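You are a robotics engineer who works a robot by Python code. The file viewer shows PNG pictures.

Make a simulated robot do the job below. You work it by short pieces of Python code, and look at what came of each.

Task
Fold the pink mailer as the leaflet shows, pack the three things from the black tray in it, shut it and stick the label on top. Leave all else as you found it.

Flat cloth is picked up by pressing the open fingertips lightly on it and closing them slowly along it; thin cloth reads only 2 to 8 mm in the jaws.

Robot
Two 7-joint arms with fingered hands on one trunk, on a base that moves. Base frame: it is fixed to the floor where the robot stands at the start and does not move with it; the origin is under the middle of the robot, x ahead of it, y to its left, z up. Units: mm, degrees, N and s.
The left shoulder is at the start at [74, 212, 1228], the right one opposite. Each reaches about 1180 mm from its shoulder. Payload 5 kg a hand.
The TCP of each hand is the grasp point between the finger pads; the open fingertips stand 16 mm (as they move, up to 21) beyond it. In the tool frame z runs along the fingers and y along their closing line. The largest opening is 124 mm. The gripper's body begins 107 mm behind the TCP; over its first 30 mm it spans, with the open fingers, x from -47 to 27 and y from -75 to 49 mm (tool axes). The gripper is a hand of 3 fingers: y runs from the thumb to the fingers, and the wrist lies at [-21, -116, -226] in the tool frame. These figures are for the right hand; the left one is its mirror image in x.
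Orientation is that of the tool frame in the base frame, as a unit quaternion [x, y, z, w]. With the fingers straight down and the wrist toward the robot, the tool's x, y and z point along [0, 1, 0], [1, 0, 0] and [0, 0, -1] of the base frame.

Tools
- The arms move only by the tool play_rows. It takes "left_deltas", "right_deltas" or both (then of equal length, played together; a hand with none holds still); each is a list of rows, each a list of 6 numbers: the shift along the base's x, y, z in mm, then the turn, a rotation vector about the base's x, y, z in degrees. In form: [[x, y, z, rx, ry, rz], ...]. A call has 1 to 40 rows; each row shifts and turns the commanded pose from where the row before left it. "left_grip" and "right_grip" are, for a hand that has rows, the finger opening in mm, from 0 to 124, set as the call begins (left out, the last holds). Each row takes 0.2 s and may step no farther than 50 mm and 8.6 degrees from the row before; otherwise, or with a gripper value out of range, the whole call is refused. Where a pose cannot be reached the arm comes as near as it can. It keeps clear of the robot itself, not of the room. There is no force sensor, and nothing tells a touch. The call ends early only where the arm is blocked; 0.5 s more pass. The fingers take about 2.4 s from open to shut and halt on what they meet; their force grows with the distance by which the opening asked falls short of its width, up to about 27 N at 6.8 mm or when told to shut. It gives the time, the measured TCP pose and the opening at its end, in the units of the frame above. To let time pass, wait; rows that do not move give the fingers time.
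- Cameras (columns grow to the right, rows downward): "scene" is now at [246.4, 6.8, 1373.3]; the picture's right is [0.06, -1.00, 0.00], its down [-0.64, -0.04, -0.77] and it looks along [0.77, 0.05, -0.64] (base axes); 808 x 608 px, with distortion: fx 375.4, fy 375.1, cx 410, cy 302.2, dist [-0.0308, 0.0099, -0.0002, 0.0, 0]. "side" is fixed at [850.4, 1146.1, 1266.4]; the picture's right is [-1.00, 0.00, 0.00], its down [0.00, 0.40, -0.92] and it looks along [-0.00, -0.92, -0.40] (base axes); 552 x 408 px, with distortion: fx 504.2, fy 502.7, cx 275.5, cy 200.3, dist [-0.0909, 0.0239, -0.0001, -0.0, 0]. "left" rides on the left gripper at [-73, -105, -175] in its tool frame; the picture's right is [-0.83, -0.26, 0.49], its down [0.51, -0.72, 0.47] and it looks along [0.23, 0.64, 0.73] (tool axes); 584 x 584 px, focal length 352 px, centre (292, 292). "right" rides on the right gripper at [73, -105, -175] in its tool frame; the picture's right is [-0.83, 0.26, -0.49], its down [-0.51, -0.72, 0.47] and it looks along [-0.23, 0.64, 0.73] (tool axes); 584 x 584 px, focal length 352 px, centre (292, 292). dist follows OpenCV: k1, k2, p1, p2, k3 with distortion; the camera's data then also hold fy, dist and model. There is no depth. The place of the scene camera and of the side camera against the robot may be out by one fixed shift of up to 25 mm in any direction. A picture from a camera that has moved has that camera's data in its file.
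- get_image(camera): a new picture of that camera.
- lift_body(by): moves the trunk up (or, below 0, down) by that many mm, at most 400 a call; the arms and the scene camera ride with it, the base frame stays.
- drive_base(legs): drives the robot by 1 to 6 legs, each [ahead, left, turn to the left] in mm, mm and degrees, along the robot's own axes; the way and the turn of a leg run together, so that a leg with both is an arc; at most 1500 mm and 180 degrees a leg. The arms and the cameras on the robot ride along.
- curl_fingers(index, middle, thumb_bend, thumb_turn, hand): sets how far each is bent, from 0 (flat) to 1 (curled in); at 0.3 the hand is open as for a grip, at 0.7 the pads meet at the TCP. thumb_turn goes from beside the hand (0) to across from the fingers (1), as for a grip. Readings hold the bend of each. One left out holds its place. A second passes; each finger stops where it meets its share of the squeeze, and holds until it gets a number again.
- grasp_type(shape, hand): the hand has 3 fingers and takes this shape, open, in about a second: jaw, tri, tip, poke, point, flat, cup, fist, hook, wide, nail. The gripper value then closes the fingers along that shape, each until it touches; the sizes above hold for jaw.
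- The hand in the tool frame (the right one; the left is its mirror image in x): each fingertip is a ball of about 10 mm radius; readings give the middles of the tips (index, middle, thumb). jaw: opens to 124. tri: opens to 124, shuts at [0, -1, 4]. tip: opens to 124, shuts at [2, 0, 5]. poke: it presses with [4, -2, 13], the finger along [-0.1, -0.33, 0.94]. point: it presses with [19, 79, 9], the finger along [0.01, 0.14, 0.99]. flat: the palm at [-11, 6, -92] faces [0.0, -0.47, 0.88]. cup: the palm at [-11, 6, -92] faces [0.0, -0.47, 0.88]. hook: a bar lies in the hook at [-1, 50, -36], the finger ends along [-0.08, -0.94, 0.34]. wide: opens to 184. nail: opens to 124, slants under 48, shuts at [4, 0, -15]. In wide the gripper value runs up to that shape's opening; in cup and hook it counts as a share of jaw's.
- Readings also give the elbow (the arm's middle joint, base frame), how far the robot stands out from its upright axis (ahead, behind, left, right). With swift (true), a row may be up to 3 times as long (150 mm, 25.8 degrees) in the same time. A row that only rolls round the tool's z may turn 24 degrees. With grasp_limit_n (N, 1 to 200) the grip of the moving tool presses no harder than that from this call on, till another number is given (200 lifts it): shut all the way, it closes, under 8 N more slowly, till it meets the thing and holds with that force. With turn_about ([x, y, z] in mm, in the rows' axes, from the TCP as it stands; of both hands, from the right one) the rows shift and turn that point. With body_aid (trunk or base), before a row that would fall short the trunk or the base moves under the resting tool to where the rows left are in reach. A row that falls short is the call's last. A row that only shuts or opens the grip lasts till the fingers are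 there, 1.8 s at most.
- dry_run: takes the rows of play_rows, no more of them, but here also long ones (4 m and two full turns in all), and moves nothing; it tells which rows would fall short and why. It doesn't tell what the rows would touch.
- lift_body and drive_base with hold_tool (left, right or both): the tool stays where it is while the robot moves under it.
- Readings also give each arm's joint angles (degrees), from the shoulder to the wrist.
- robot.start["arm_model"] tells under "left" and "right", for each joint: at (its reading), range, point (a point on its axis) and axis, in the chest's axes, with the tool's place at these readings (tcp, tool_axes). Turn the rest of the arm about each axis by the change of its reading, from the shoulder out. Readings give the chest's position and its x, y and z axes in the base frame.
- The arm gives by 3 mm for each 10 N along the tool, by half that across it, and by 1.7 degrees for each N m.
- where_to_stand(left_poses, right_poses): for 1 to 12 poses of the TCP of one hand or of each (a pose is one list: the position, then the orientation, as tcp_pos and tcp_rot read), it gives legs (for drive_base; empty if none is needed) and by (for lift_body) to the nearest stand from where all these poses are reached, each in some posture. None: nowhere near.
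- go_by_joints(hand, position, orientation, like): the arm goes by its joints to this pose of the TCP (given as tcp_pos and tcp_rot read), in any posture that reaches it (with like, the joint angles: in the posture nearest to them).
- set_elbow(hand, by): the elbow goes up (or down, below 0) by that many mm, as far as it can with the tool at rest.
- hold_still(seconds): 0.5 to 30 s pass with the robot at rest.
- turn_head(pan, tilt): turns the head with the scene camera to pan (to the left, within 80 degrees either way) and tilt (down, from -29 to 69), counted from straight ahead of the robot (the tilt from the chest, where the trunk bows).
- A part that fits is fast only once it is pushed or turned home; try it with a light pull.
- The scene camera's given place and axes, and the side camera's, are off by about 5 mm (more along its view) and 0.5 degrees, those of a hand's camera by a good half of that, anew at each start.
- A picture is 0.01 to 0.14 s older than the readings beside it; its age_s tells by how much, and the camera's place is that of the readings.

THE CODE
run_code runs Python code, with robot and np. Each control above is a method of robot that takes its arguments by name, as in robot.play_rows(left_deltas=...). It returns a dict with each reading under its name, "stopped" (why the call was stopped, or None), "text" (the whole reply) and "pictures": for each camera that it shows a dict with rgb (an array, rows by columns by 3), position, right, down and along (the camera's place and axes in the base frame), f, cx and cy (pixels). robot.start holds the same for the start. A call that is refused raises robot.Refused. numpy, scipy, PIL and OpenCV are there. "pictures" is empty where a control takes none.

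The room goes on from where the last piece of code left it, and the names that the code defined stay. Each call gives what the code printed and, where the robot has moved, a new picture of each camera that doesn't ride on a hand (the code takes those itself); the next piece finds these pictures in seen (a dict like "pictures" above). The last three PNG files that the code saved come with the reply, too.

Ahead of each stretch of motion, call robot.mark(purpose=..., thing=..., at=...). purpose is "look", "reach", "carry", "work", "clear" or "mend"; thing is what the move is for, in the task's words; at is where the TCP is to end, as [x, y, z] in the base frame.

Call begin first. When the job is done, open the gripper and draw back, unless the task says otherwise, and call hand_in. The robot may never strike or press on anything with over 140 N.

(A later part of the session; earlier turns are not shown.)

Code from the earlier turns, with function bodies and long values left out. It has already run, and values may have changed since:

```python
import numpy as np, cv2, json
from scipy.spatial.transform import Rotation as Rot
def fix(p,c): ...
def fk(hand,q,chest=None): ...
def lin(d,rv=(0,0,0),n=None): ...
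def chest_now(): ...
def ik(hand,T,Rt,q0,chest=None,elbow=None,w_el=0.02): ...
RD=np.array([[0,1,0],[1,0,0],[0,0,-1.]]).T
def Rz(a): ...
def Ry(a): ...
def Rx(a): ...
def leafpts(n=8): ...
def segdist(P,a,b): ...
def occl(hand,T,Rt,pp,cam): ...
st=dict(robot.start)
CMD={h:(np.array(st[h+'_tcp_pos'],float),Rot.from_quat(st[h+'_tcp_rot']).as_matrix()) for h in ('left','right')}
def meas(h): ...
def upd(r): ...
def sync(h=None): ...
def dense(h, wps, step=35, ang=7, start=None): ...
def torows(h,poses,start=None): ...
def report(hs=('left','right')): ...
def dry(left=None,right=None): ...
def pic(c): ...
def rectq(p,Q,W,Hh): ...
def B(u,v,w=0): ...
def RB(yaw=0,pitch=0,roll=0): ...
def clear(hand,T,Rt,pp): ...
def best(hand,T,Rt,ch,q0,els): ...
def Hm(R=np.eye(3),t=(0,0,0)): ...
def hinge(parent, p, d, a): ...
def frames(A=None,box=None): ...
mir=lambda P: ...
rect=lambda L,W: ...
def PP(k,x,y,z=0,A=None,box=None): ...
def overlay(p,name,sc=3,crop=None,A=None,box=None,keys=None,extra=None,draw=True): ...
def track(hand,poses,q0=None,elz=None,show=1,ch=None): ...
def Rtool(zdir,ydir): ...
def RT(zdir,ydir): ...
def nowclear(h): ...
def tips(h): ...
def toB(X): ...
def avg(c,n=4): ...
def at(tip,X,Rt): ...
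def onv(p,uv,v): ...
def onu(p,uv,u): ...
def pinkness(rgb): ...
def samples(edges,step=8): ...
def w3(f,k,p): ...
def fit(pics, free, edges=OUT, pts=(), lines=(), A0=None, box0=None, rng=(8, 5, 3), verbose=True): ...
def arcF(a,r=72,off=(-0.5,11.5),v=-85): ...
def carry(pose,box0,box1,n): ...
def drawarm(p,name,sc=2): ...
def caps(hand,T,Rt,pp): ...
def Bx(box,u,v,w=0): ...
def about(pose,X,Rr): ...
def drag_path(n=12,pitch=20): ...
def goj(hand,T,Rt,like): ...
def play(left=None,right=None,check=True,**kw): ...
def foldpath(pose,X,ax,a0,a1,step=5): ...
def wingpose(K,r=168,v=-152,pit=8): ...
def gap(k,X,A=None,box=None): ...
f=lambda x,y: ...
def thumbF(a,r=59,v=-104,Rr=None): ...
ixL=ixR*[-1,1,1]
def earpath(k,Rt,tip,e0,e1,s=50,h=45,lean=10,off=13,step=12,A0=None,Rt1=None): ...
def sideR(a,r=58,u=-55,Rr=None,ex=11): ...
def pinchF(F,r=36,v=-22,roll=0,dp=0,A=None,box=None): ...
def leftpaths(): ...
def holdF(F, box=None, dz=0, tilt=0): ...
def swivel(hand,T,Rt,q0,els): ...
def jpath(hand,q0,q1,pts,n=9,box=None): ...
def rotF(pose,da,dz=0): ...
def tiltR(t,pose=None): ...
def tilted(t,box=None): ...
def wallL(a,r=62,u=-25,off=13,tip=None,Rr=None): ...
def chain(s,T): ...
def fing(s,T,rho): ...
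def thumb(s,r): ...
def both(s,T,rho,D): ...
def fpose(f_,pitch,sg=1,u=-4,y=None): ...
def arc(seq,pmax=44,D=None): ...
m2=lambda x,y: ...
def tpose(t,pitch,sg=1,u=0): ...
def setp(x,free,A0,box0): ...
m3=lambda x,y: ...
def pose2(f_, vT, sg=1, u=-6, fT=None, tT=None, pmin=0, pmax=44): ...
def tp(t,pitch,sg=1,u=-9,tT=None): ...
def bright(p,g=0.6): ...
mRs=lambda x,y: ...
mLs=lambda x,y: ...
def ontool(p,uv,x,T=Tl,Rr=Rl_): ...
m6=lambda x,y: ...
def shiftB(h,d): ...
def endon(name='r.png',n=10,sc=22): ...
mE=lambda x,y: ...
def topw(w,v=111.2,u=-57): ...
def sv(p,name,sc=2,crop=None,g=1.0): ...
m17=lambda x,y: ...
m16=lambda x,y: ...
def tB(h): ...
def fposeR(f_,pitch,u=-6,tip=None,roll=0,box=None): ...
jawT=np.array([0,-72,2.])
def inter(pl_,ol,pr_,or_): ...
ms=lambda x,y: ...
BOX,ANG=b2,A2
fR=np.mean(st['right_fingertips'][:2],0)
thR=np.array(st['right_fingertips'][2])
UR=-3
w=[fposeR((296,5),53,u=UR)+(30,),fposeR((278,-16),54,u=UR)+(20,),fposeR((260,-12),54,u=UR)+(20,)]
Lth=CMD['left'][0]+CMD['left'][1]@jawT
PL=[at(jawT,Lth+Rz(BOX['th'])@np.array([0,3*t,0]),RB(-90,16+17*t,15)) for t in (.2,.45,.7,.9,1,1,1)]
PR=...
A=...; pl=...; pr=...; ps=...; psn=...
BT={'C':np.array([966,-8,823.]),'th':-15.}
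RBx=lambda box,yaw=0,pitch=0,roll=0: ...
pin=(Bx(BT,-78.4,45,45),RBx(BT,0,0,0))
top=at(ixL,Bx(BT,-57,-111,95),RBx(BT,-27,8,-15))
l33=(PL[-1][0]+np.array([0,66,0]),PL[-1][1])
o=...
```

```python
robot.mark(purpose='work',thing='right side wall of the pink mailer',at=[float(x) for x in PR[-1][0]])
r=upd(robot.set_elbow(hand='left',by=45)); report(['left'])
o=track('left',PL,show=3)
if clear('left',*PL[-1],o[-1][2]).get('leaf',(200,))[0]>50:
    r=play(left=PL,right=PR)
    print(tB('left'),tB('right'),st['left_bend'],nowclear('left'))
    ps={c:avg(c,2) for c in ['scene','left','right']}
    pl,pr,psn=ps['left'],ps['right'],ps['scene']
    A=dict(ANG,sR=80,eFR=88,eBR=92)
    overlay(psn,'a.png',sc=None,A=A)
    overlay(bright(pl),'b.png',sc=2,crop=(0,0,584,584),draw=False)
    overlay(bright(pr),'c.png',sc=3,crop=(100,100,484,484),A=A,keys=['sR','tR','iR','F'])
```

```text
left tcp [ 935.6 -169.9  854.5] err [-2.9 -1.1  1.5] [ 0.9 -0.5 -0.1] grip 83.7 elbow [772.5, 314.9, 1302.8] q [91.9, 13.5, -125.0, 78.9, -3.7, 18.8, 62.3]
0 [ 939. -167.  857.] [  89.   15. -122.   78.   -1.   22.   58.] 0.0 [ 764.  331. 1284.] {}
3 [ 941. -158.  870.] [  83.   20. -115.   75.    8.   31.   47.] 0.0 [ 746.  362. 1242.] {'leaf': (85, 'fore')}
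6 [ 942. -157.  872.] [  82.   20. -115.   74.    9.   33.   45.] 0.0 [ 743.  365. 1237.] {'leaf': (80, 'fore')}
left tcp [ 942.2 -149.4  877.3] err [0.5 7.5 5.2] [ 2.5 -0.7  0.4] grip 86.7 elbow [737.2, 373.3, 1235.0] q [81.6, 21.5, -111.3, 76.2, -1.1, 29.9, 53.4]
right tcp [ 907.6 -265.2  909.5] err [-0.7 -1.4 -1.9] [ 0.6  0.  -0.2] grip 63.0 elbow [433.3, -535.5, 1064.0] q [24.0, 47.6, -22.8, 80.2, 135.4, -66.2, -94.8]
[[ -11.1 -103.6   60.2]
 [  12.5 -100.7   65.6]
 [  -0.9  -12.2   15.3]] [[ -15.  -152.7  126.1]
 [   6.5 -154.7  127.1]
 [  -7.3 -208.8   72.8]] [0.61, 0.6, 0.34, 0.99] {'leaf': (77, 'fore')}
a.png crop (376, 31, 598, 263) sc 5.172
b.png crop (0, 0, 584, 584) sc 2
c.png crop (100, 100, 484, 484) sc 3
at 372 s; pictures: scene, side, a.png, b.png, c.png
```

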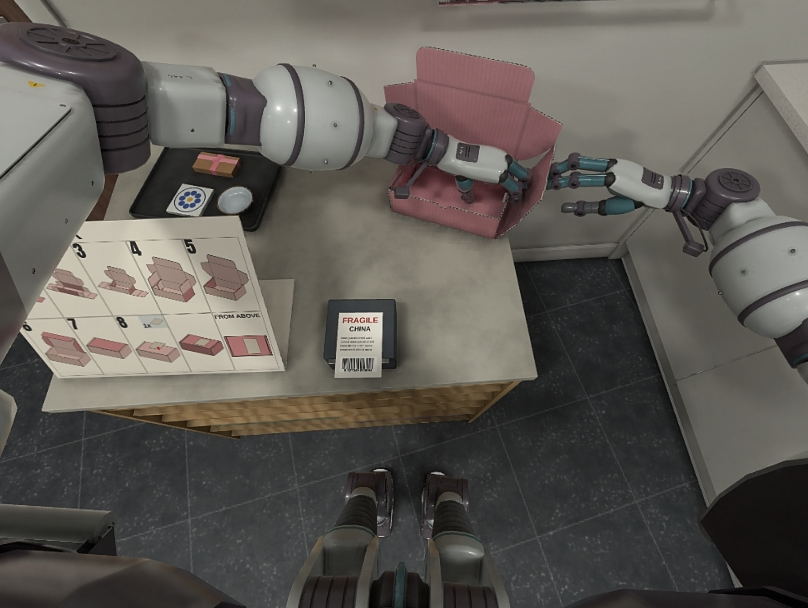

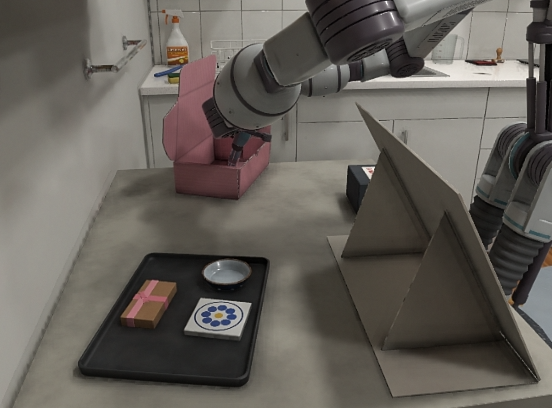

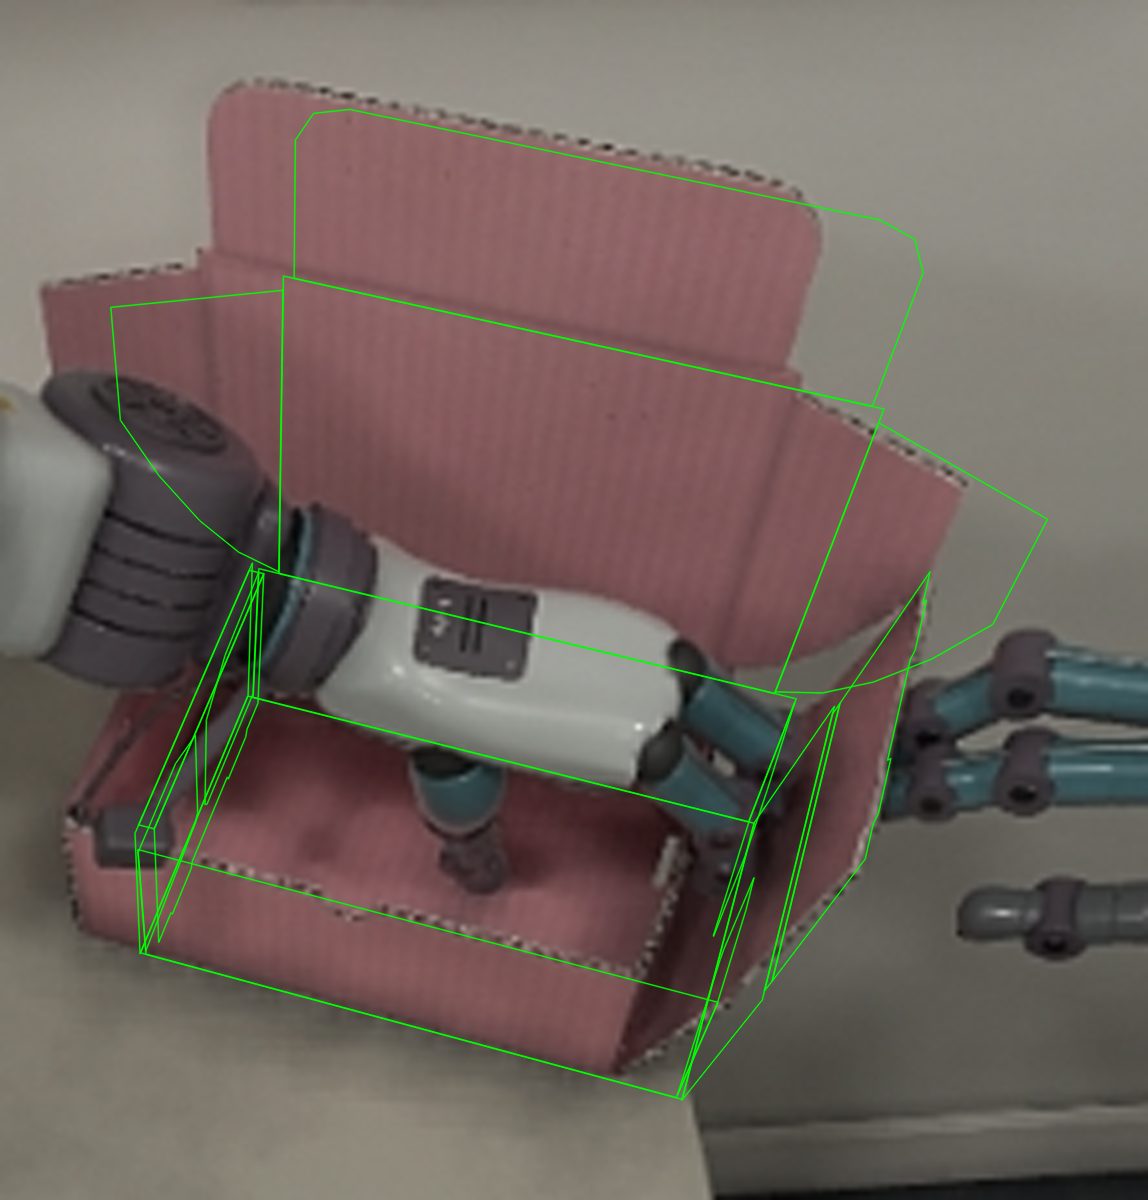

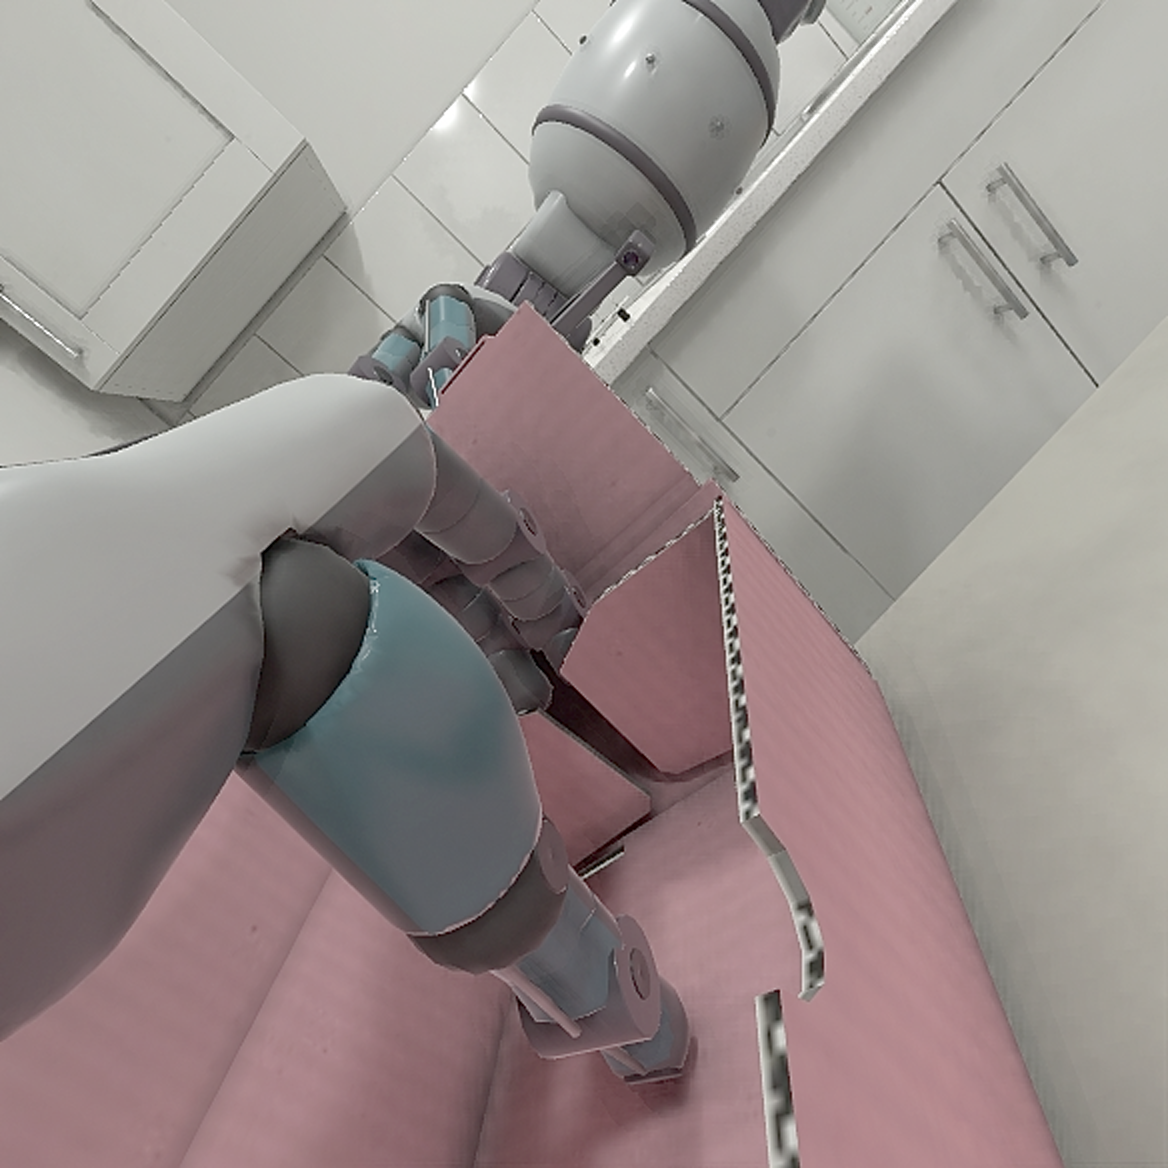

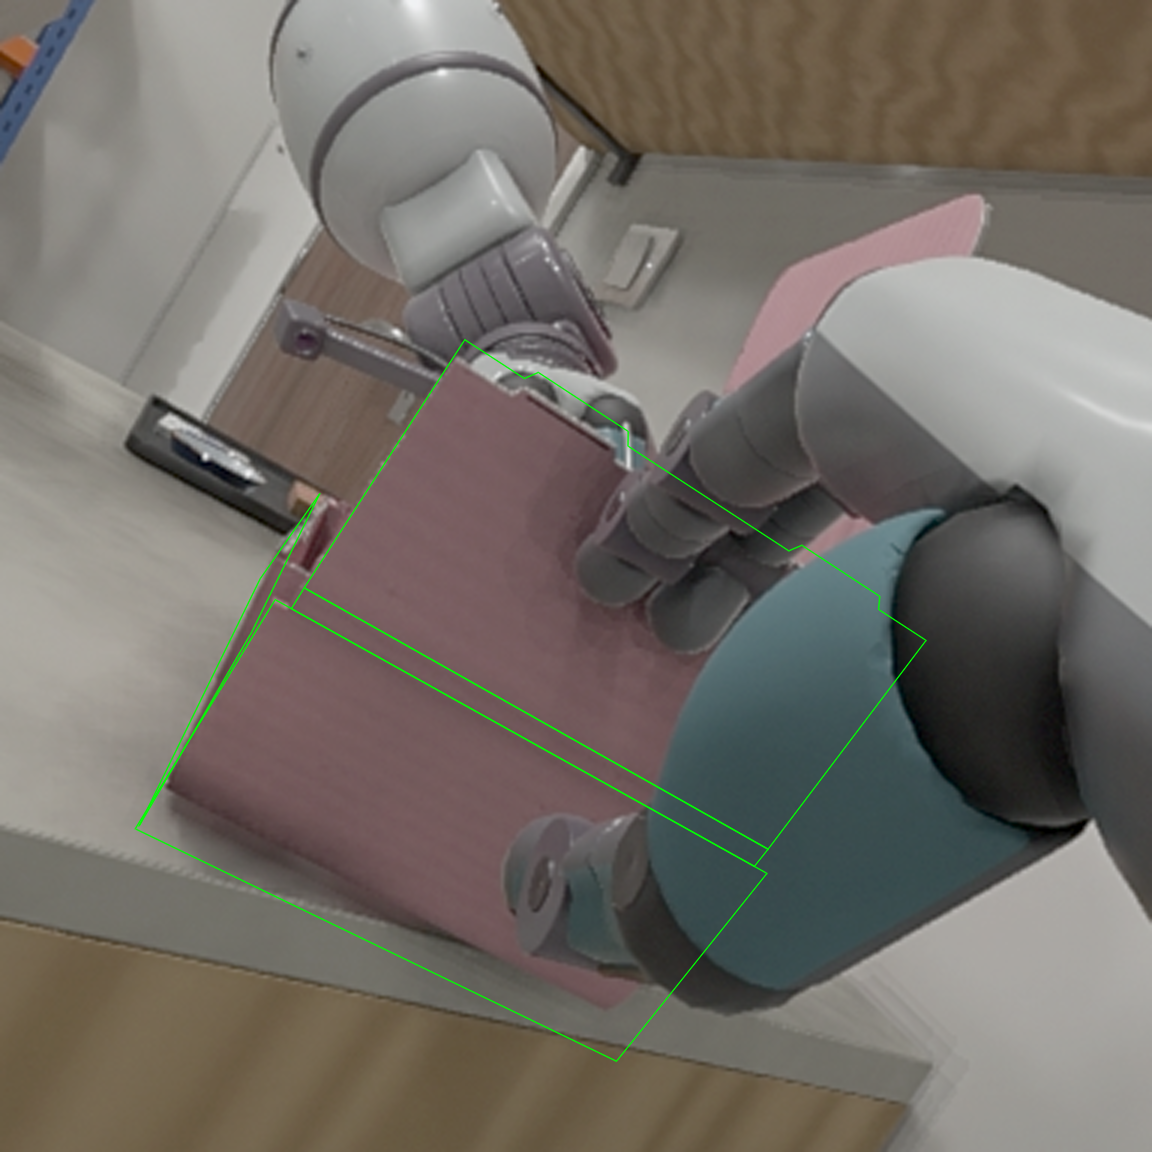

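```python
psd=avg('side',3)
f1=overlay(psn,'a.png',sc=5,crop=(376,31,598,263),draw=False)
m2=lambda x,y:((x+.5)/2-.5,(y+.5)/2-.5)
m3=lambda x,y:(100+(x+.5)/3-.5,100+(y+.5)/3-.5)
ms=lambda x,y:(376+(x+.5)/5.172-.5,31+(y+.5)/5.172-.5)
pts=[(psn,'F',(0,-116),ms(80,928)),(psn,'F',(0,116),ms(612,1072)),(psn,'F',(74.5,116),ms(640,975)),(psn,'iR',(73,71.5),ms(930,575)),(psn,'iR',(73,-71.5),ms(863,868)),
(pl,'F',(74.5,116),m2(719,499)),(pl,'F',(0,116),m2(876,678)),(pl,'iR',(73,-71.5),m2(527,303)),(pl,'sR',(76,-77.5),m2(714,481)),(pl,'eFR',(72,-57),m2(562,667)),(pl,'eFR',(70.5,-4),m2(668,779)),(pl,'eBR',(70.5,4),m2(650,803)),(pl,'eBR',(72,57),m2(540,712)),
(pr,'sR',(0,-77.5),m3(168,786)),(pr,'sR',(0,77.5),m3(610,1008)),(pr,'iR',(73,-71.5),m3(457,358))]
b0={'C':BOX['C']+np.array([6,22,0]),'th':BOX['th']}
A2,b2=fit([],['x','y','z','th','roll','F','K','eFR','eBR','sR','iR'],edges={},pts=pts,A0=dict(ANG,sR=68,iR=8,eFR=88,eBR=92),box0=b0)
print(b2)
A2,b2=fit([psn],['x','y','z','th','roll','F','K','eFR','eBR','sR','iR','lid','tuck'],edges={'tuck': [(0, 1), (3, 4), (6, 7)], 'wL': [(5, 6)], 'wR': [ (4, 5), (5, 6)]},pts=pts,A0=A2,box0=b2)
print(b2)
overlay(psn,'a.png',sc=None,A=A2,box=b2)
overlay(bright(pl),'b.png',sc=3,crop=(180,130,564,514),A=A2,box=b2,keys=['sR','tR','iR','F','eFR','eBR'])
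overlay(psd,'c.png',sc=None,A=A2,box=b2)
print(gap('sR',tips('left'),A2,b2).round(1),gap('floor',tips('left'),A2,b2).round(1),gap('iR',tips('right'),A2,b2).round(1))
```

```text
a.png crop (376, 31, 598, 263) sc 5
pose [976.8 -49.6 823. ] -16.38 {'F': 83.7, 'K': 89.3, 'eFR': 87.8, 'eBR': 87.8, 'sR': 62.9, 'iR': 11.8} rms 0.47 []
[ 1.8  0.3 -0.1  0.3  0.2  0.7  0.2  2.  -1.   0.2 -0.1 -0.9 -1.9  4.3 -0.5  0.3 -2.3 -0.  -1.2  1.1  0.6 -3.   1.6  0.3 -0.5 -0.5 -0.8 -0.8 -0.9  0.1 -2.
  0.6]
{'C': array([976.8, -49.6, 823. ]), 'th': np.float64(-16.380608600100345), 'roll': np.float64(-1.2428218729629448), 'pit': 0, 'tilt': array([[ 1.,  0.,  0.,  0.],
       [ 0.,  1.,  0.,  0.],
       [ 0., -0.,  1.,  0.],
       [ 0.,  0.,  0.,  1.]])}
pose [977.3 -48.9 822.7] -16.42 {'F': 83.6, 'K': 89.6, 'eFR': 86.4, 'eBR': 87.0, 'sR': 63.7, 'iR': 8.5, 'lid': 7.3, 'tuck': 1.8} rms 0.23 [55]
{'C': array([977.3, -48.9, 822.7]), 'th': np.float64(-16.424495626959732), 'roll': np.float64(-1.5054064535038763), 'pit': 0, 'tilt': array([[ 1.,  0.,  0.,  0.],
       [ 0.,  1.,  0.,  0.],
       [ 0., -0.,  1.,  0.],
       [ 0.,  0.,  0.,  1.]])}
a.png crop (363, 26, 582, 258) sc 5.172
b.png crop (180, 130, 564, 514) sc 3
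c.png crop (140, 34, 290, 220) sc 6.452
[[ 57.4 -12.   12.7]
 [ 60.8  11.5  18.1]
 [-21.8  -3.9  77. ]] [[ -12.  -132.5   57.1]
 [  11.5 -129.2   62.6]
 [  -3.9  -39.8   14.6]] [[ 54.  -14.8 -12.4]
 [ 55.4   6.7 -13.6]
 [ 18.6  -5.7 -81. ]]
at 372 s; pictures: a.png, b.png, c.png
```

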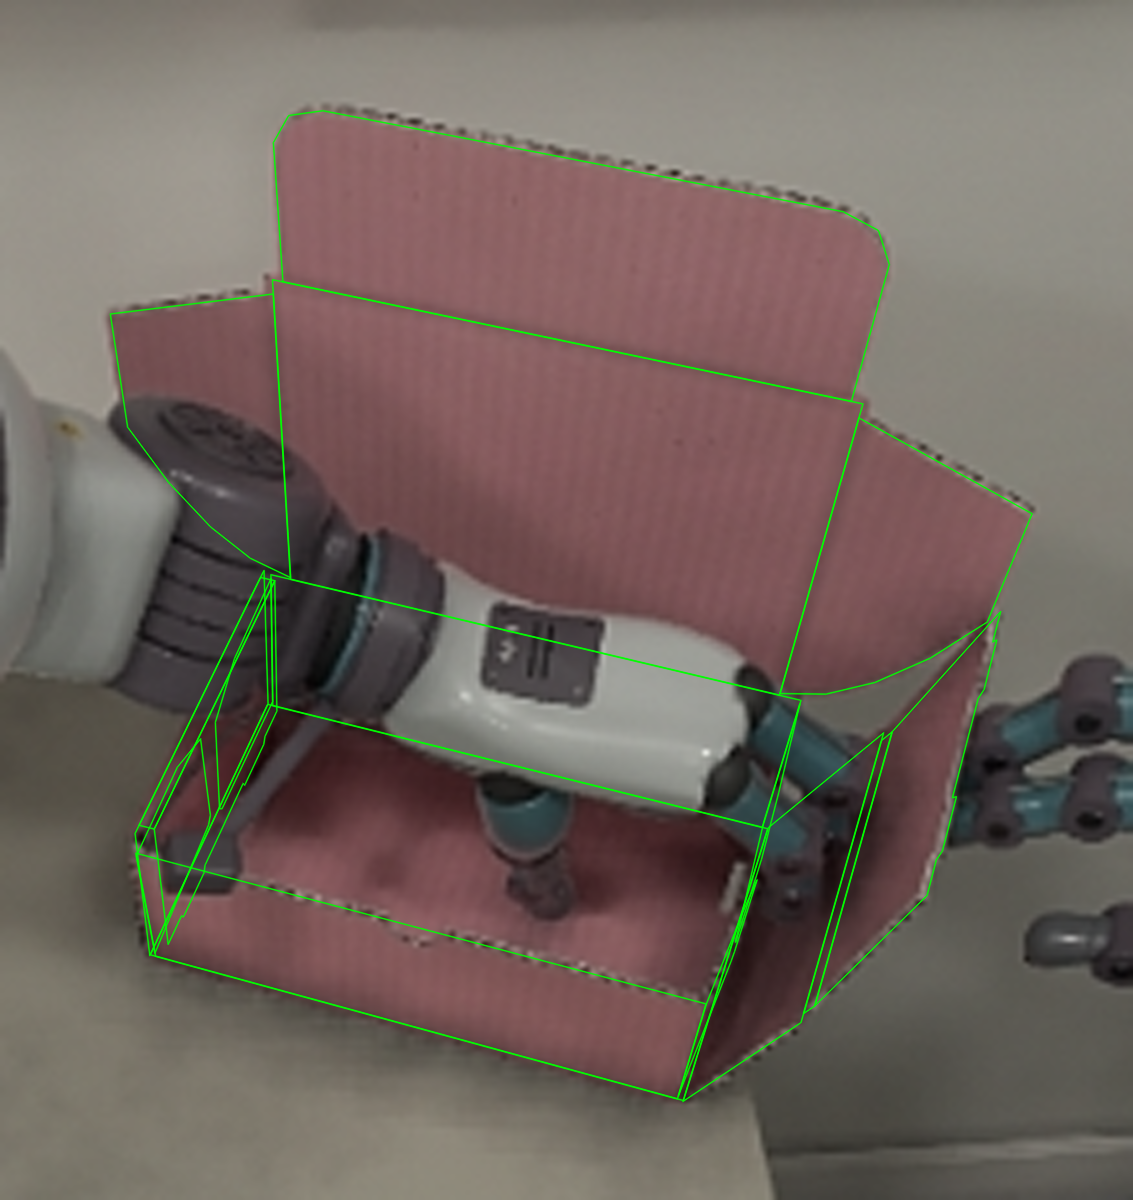

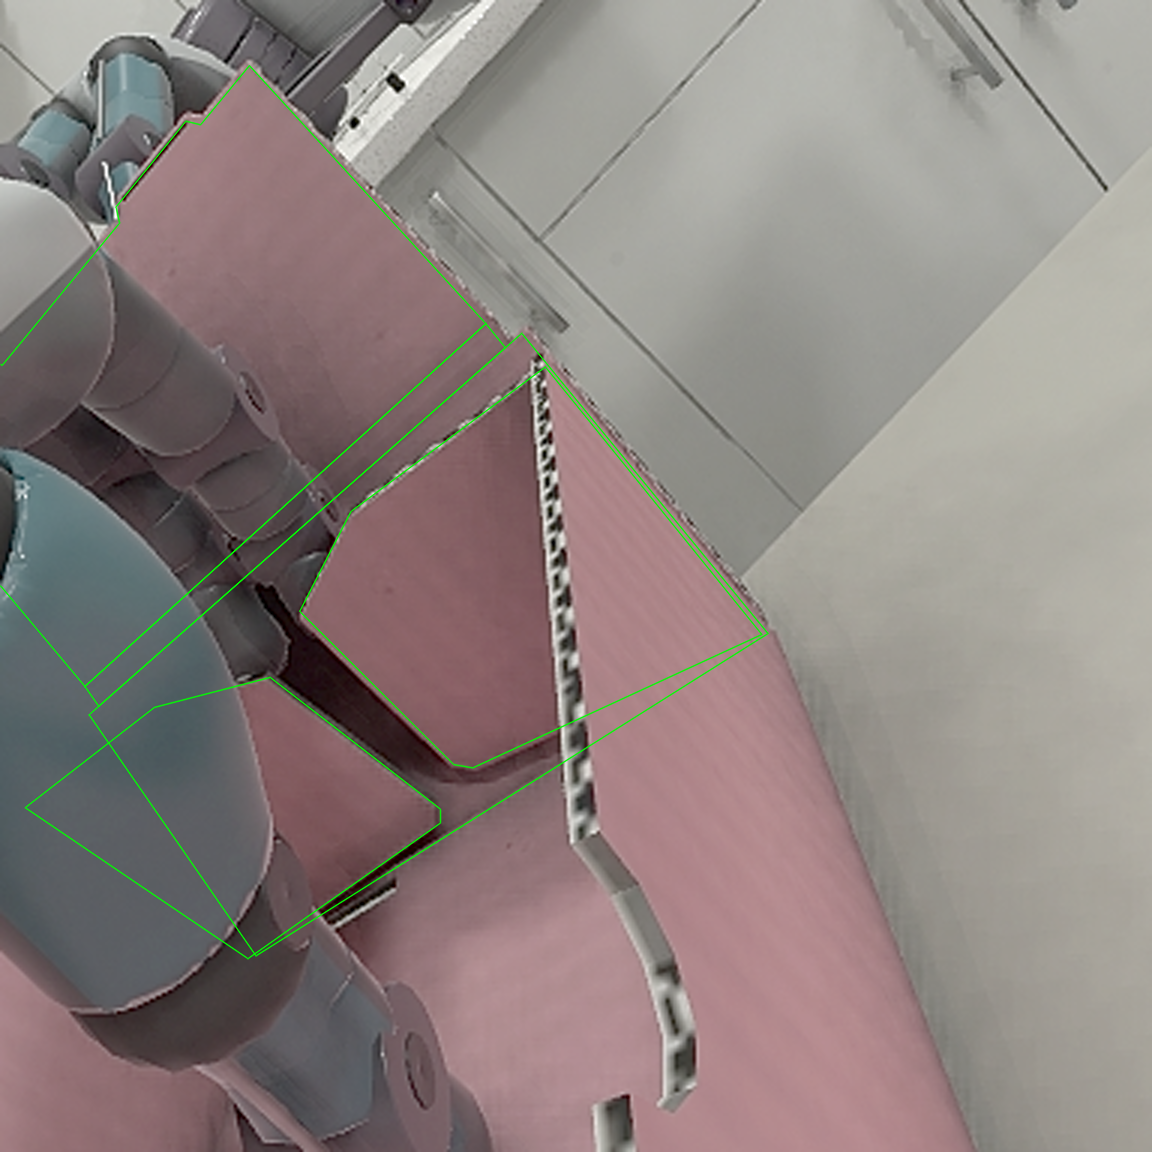

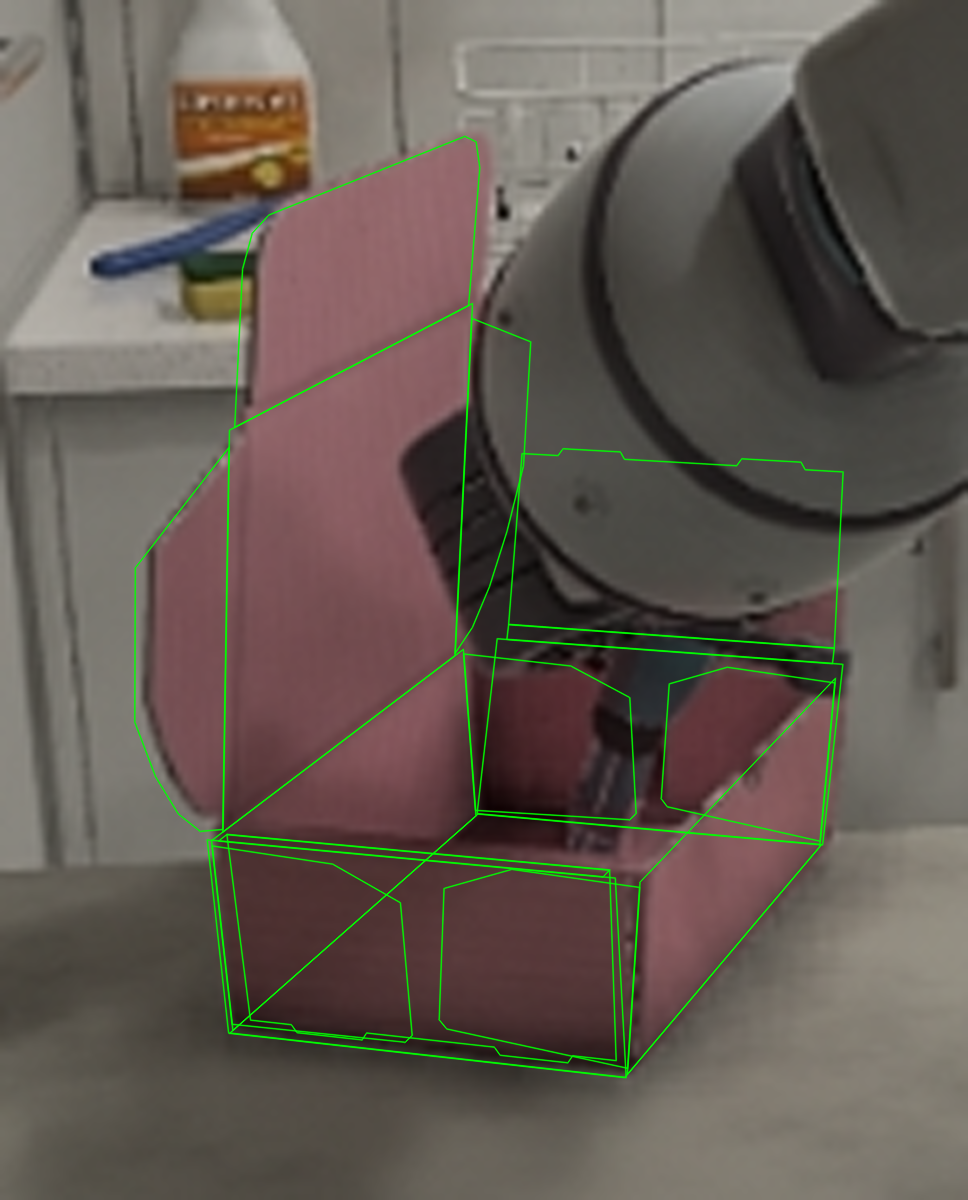

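```python
BOX={'C':np.array([b2['C'][0],b2['C'][1],823.]),'th':b2['th']}; ANG=A2
def relB(pose): return (Rz(-BOX['th'])@(pose[0]-BOX['C'])).round(1),Rot.from_matrix(Rz(-BOX['th'])@pose[1]@RD.T).as_euler('ZYX',degrees=True).round(1)
print(relB(CMD['left']),relB(CMD['right']))
w=[(B(-4,-103,66),RB(-89,33,15),12),(B(-4,-88,80),RB(-89,31,15),12),(B(-4,-45,80),RB(-90,22,13),22),(B(-4,10,62),RB(-90,10,11),18),(B(-4,35,45),RB(-90,3,10),12)]
PL=dense('left',w)
PR=dense('right',[fposeR((180,104),47,u=UR)+(6,)])
print(len(PL),len(PR)); o=track('left',PL,show=3)
robot.mark(purpose='reach',thing='floor of the pink mailer, to hold it down',at=[float(x) for x in PL[-1][0]])
r=play(left=PL,right=PR,lg=20)
print(tB('left'),tB('right'),st['left_bend'],nowclear('left'))
ps={c:avg(c,2) for c in ['scene','left','right']}
pl,pr,psn=ps['left'],ps['right'],ps['scene']
overlay(psn,'a.png',sc=5,crop=(340,20,600,260),draw=False)
overlay(bright(pl),'b.png',sc=2,crop=(0,0,584,584),draw=False)
overlay(bright(pr),'c.png',sc=3,crop=(100,100,484,484),draw=False)
```

```text
(array([  -3.6, -113.6,   49.1]), array([-88.7, -33. ,  15. ])) (array([  -5.4, -225.6,   88.4]), array([ 91.3, -45. ,   0. ]))
13 5
0 [ 943. -152.  881.] [  81.   22. -110.   75.    1.   33.   52.] 0.0 [ 735.  378. 1225.] {'leaf': (73, 'fore')}
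3 [ 949. -132.  903.] [  84.   24. -111.   78.   -2.   32.   55.] 0.0 [ 736.  394. 1249.] {'leaf': (91, 'bulb')}
6 [965. -78. 898.] [  91.   24. -118.   78.  -13.   33.   67.] 0.0 [ 748.  396. 1304.] {}
9 [976. -38. 885.] [  96.   23. -124.   78.  -20.   33.   75.] 0.0 [ 754.  389. 1334.] {}
12 [983. -14. 868.] [  98.   21. -128.   77.  -25.   32.   80.] 0.0 [ 760.  375. 1350.] {}
left tcp [980.2 -13.  868.2] err [-3.1  1.2  0.2] [-0.3 -0.   0.1] grip 20.5 elbow [769.3, 355.1, 1375.7] q [101.3, 18.0, -135.5, 77.8, -11.2, 29.8, 71.0]
right tcp [ 908.4 -261.7  884.4] err [ 1.4  2.2 -0.5] [0.  0.1 0.2] grip 63.8 elbow [425.7, -526.2, 1048.2] q [22.7, 45.4, -21.9, 77.7, 135.5, -66.7, -97.6]
[[-14.3  15.1  40.1]
 [  7.8  14.8  43.8]
 [ -6.4  55.5  40.4]] [[ -13.7 -177.5  103.4]
 [  10.5 -177.3  104.4]
 [  -6.1 -232.1   47.5]] [0.63, 0.64, 0.63, 1.0] {}
a.png crop (340, 20, 600, 260) sc 5
b.png crop (0, 0, 584, 584) sc 2
c.png crop (100, 100, 484, 484) sc 3
at 376 s; pictures: scene, side, a.png, b.png, c.png
```

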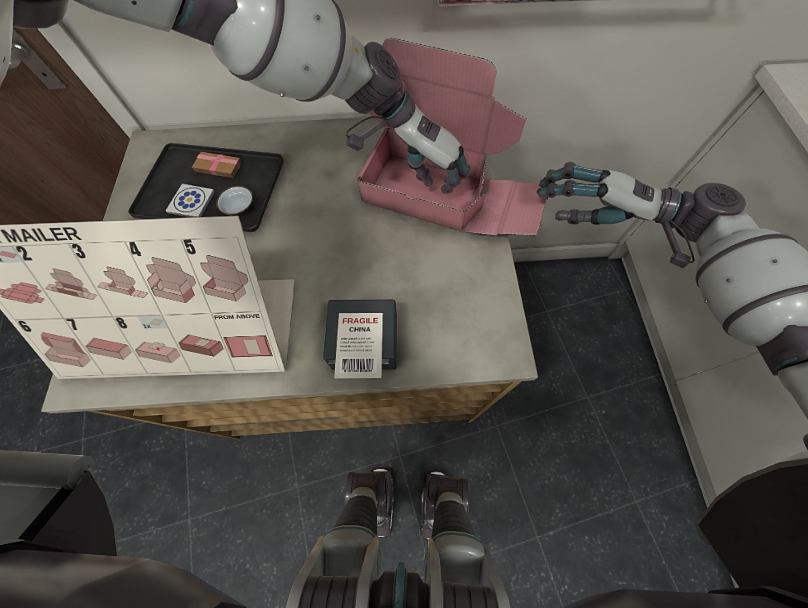

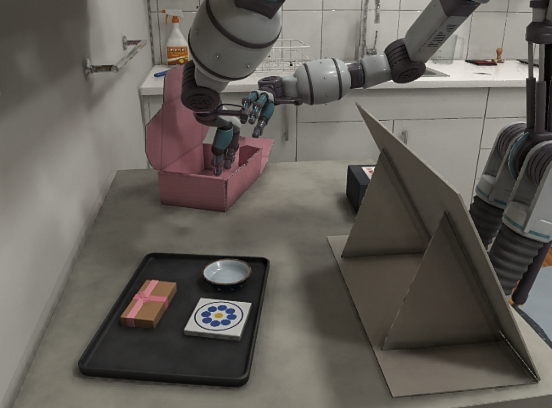

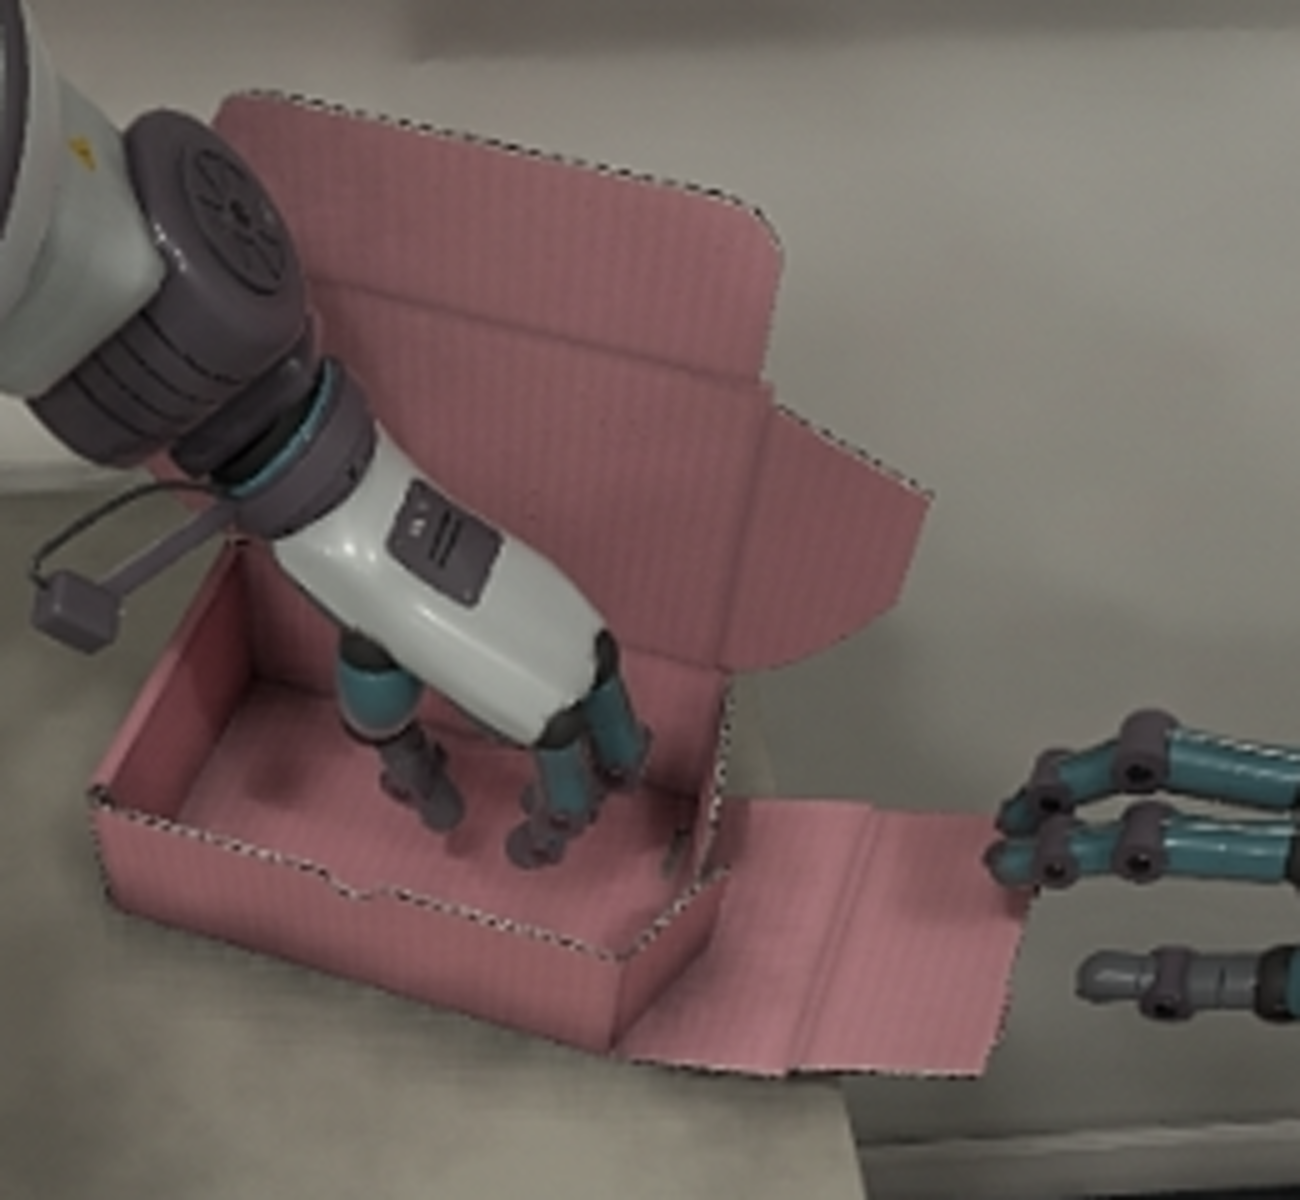

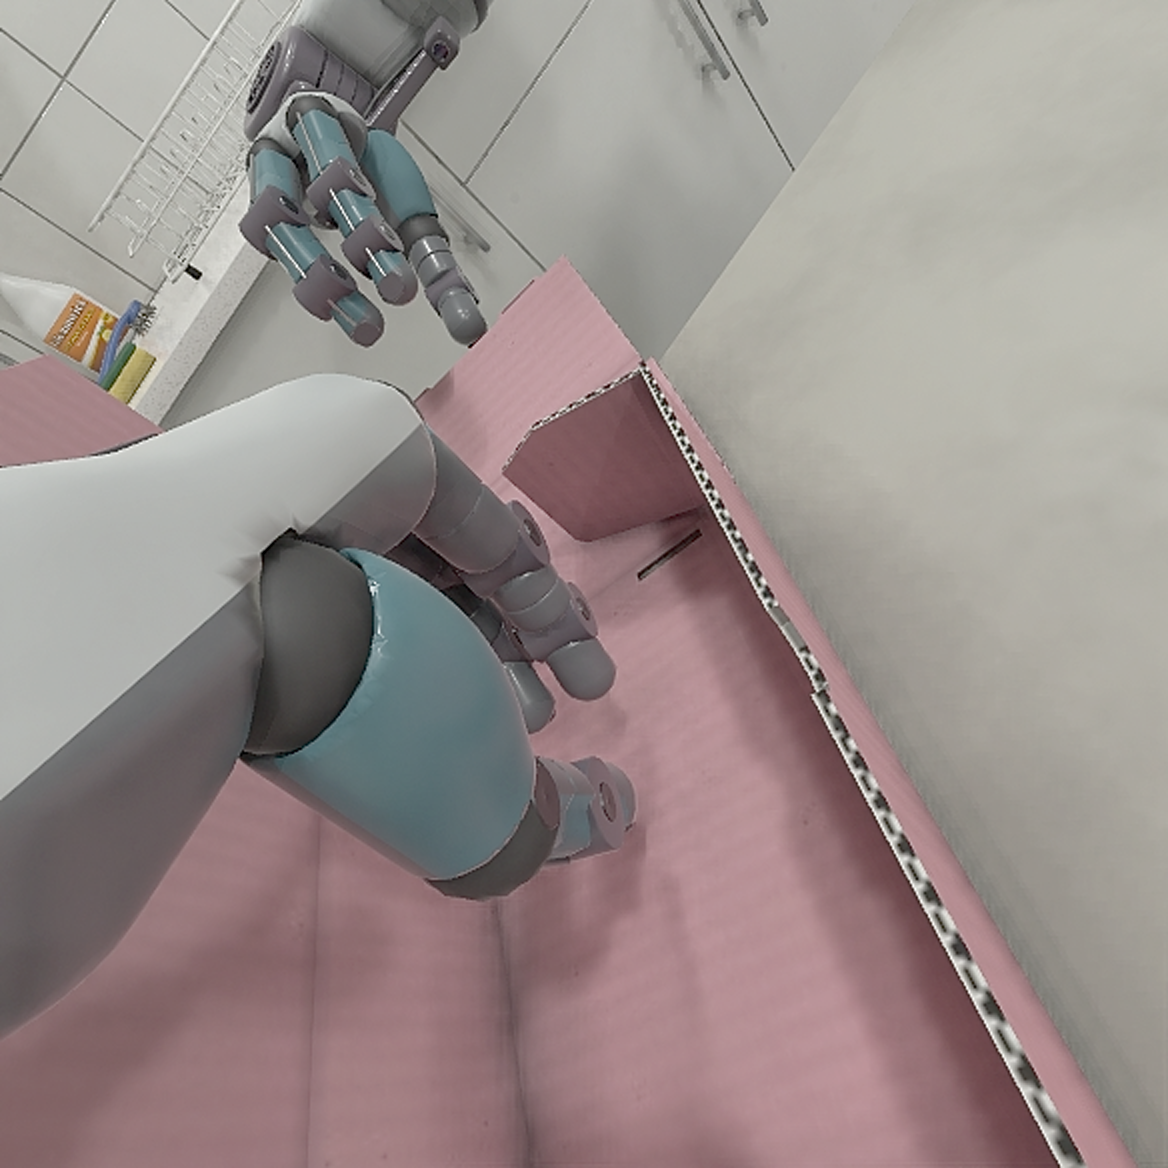

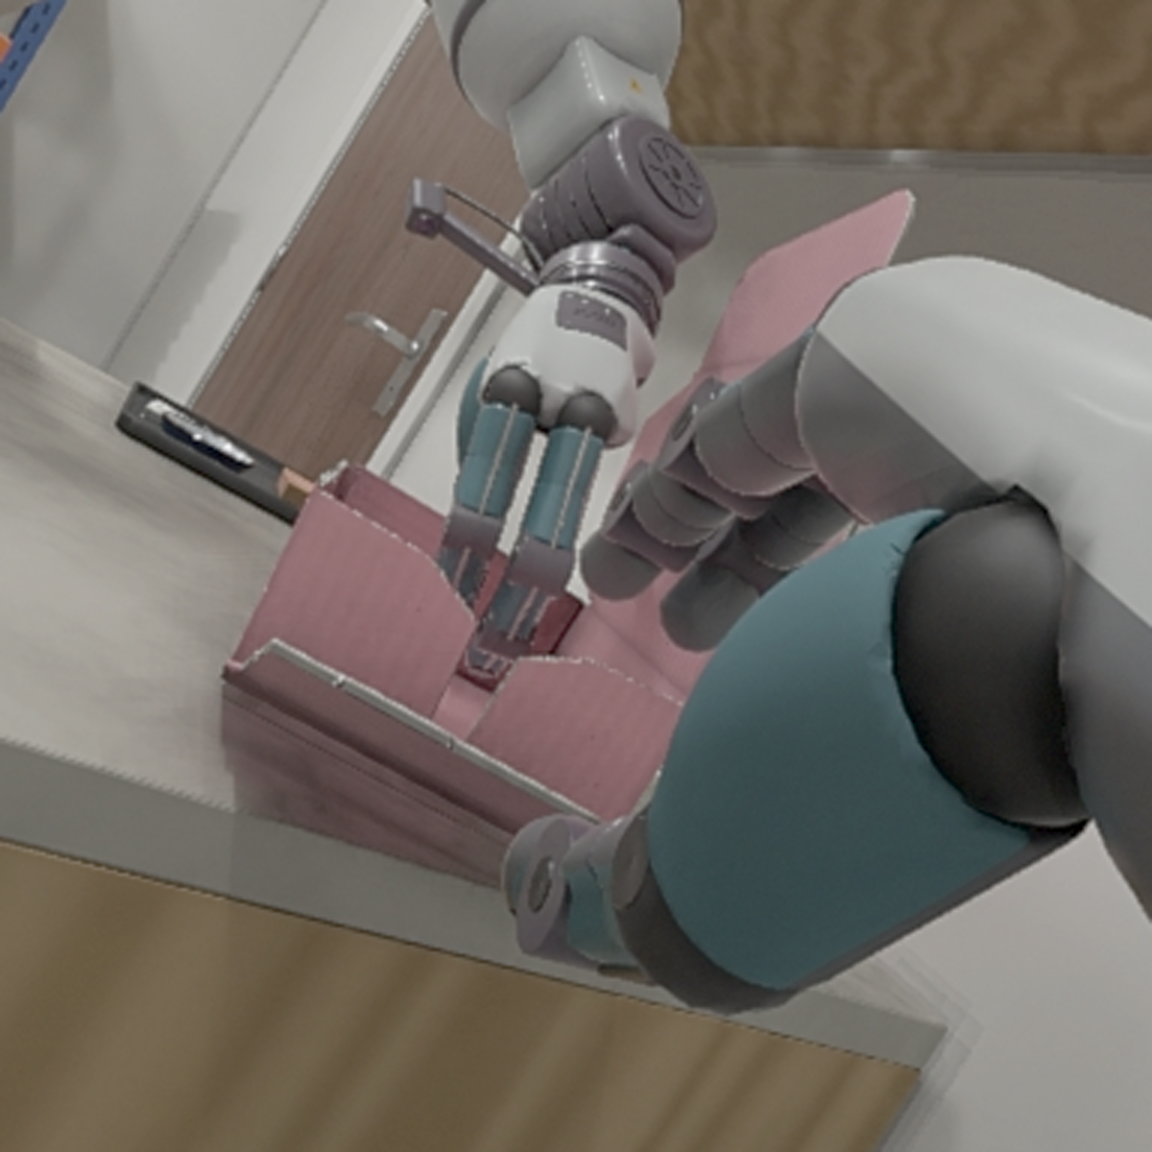

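```python
psd=avg('side',3)
ms=lambda x,y:(340+(x+.5)/5-.5,20+(y+.5)/5-.5)
pts=[(psn,'F',(0,-116),ms(112,903)),(psn,'F',(0,116),ms(612,1050)),(psn,'F',(74.5,116),ms(620,958)),(psn,'iR',(73,-71.5),ms(980,1075)),(psn,'sR',(76,77.5),ms(871,803)),(psn,'sR',(76,-77.5),ms(785,1075)),(psn,'K',(74.5,-116),ms(730,672)),
(pl,'F',(74.5,116),m2(643,367)),(pl,'iR',(73,-71.5),m2(565,256)),(pl,'eFR',(72,-57),m2(503,472)),(pl,'eFR',(70.5,-4),m2(580,540)),
(pr,'sR',(0,-77.5),m3(223,673)),(pr,'iR',(73,-71.5),m3(273,642)),(pr,'eFR',(72,-57),m3(477,622)),(pr,'eBR',(72,57),m3(518,657)),(pr,'eBR',(47,69.5),m3(585,658)),(pr,'F',(74.5,116),m3(315,487))]
b0={'C':BOX['C']+np.array([20,62,0]),'th':-20}
A2,b2=fit([],['x','y','th','F','K','eFR','eBR','sR','iR'],edges={},pts=pts,A0=dict(ANG,sR=22,iR=3,eFR=72,eBR=80),box0=b0)
A2,b2=fit([psn],['x','y','th','F','K','eFR','eBR','sR','iR','lid','tuck'],edges={'tuck': [(0, 1), (3, 4), (6, 7)], 'wR': [(3,4), (4, 5), (5, 6)]},pts=pts,A0=A2,box0=b2)
overlay(psn,'a.png',sc=None,A=A2,box=b2)
overlay(bright(pr),'b.png',sc=4,crop=(150,200,400,420),A=A2,box=b2,keys=['sR','tR','iR','F','eFR','eBR'])
BOX={'C':b2['C'],'th':b2['th']}; ANG=A2
for k,s in (('eFR',-1),('eBR',1)):
    print(k,[ (Rz(-BOX['th'])@(PP(k,x,s*y)-BOX['C'])).round(1) for x,y in ((72,5.5),(72,40),(72,57),(47,69.5))])
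print(tB('left'),tB('right'))
```

```text
pose [997.8  20.4 823. ] -16.85 {'F': 84.3, 'K': 90.7, 'eFR': 68.3, 'eBR': 76.6, 'sR': 16.1, 'iR': 5.4} rms 0.68 []
[ 0.6  0.3 -1.2 -0.   0.6 -0.6  0.2 -0.3 -0.3  0.4 -0.2 -0.5 -0.2  0.3 -2.5 -1.1 -0.7  3.1 -1.7 -0.5  0.8  0.6  1.4 -2.1 -1.5 -0.4 -0.5 -2.7 -0.5  0.2  1.3
 -0.4  1.6 -3.4]
pose [997.7  19.7 823. ] -17.02 {'F': 83.3, 'K': 90.4, 'eFR': 70.6, 'eBR': 76.2, 'sR': 16.7, 'iR': 3.9, 'lid': 6.9, 'tuck': 1.8} rms 0.21 [44]
a.png crop (332, 18, 569, 254) sc 5.085
b.png crop (150, 200, 400, 420) sc 4
eFR [array([ -10.2, -139.9,   13.4]), array([ -14.2, -139.9,   47.7]), array([ -16.2, -139.9,   64.5]), array([ -41.1, -131.6,   74.2])]
eBR [array([   7. , -133.2,    5. ]), array([   6.8, -133.2,   39.5]), array([   6.7, -133.2,   56.5]), array([  30.9, -127.2,   69.2])]
[[-13.9 -56.7  40.1]
 [  8.2 -56.7  43.8]
 [ -6.4 -16.2  40.4]] [[ -11.3 -249.2  103.4]
 [  12.9 -248.7  104.4]
 [  -3.1 -303.8   47.5]]
at 376 s; pictures: a.png, b.png
```

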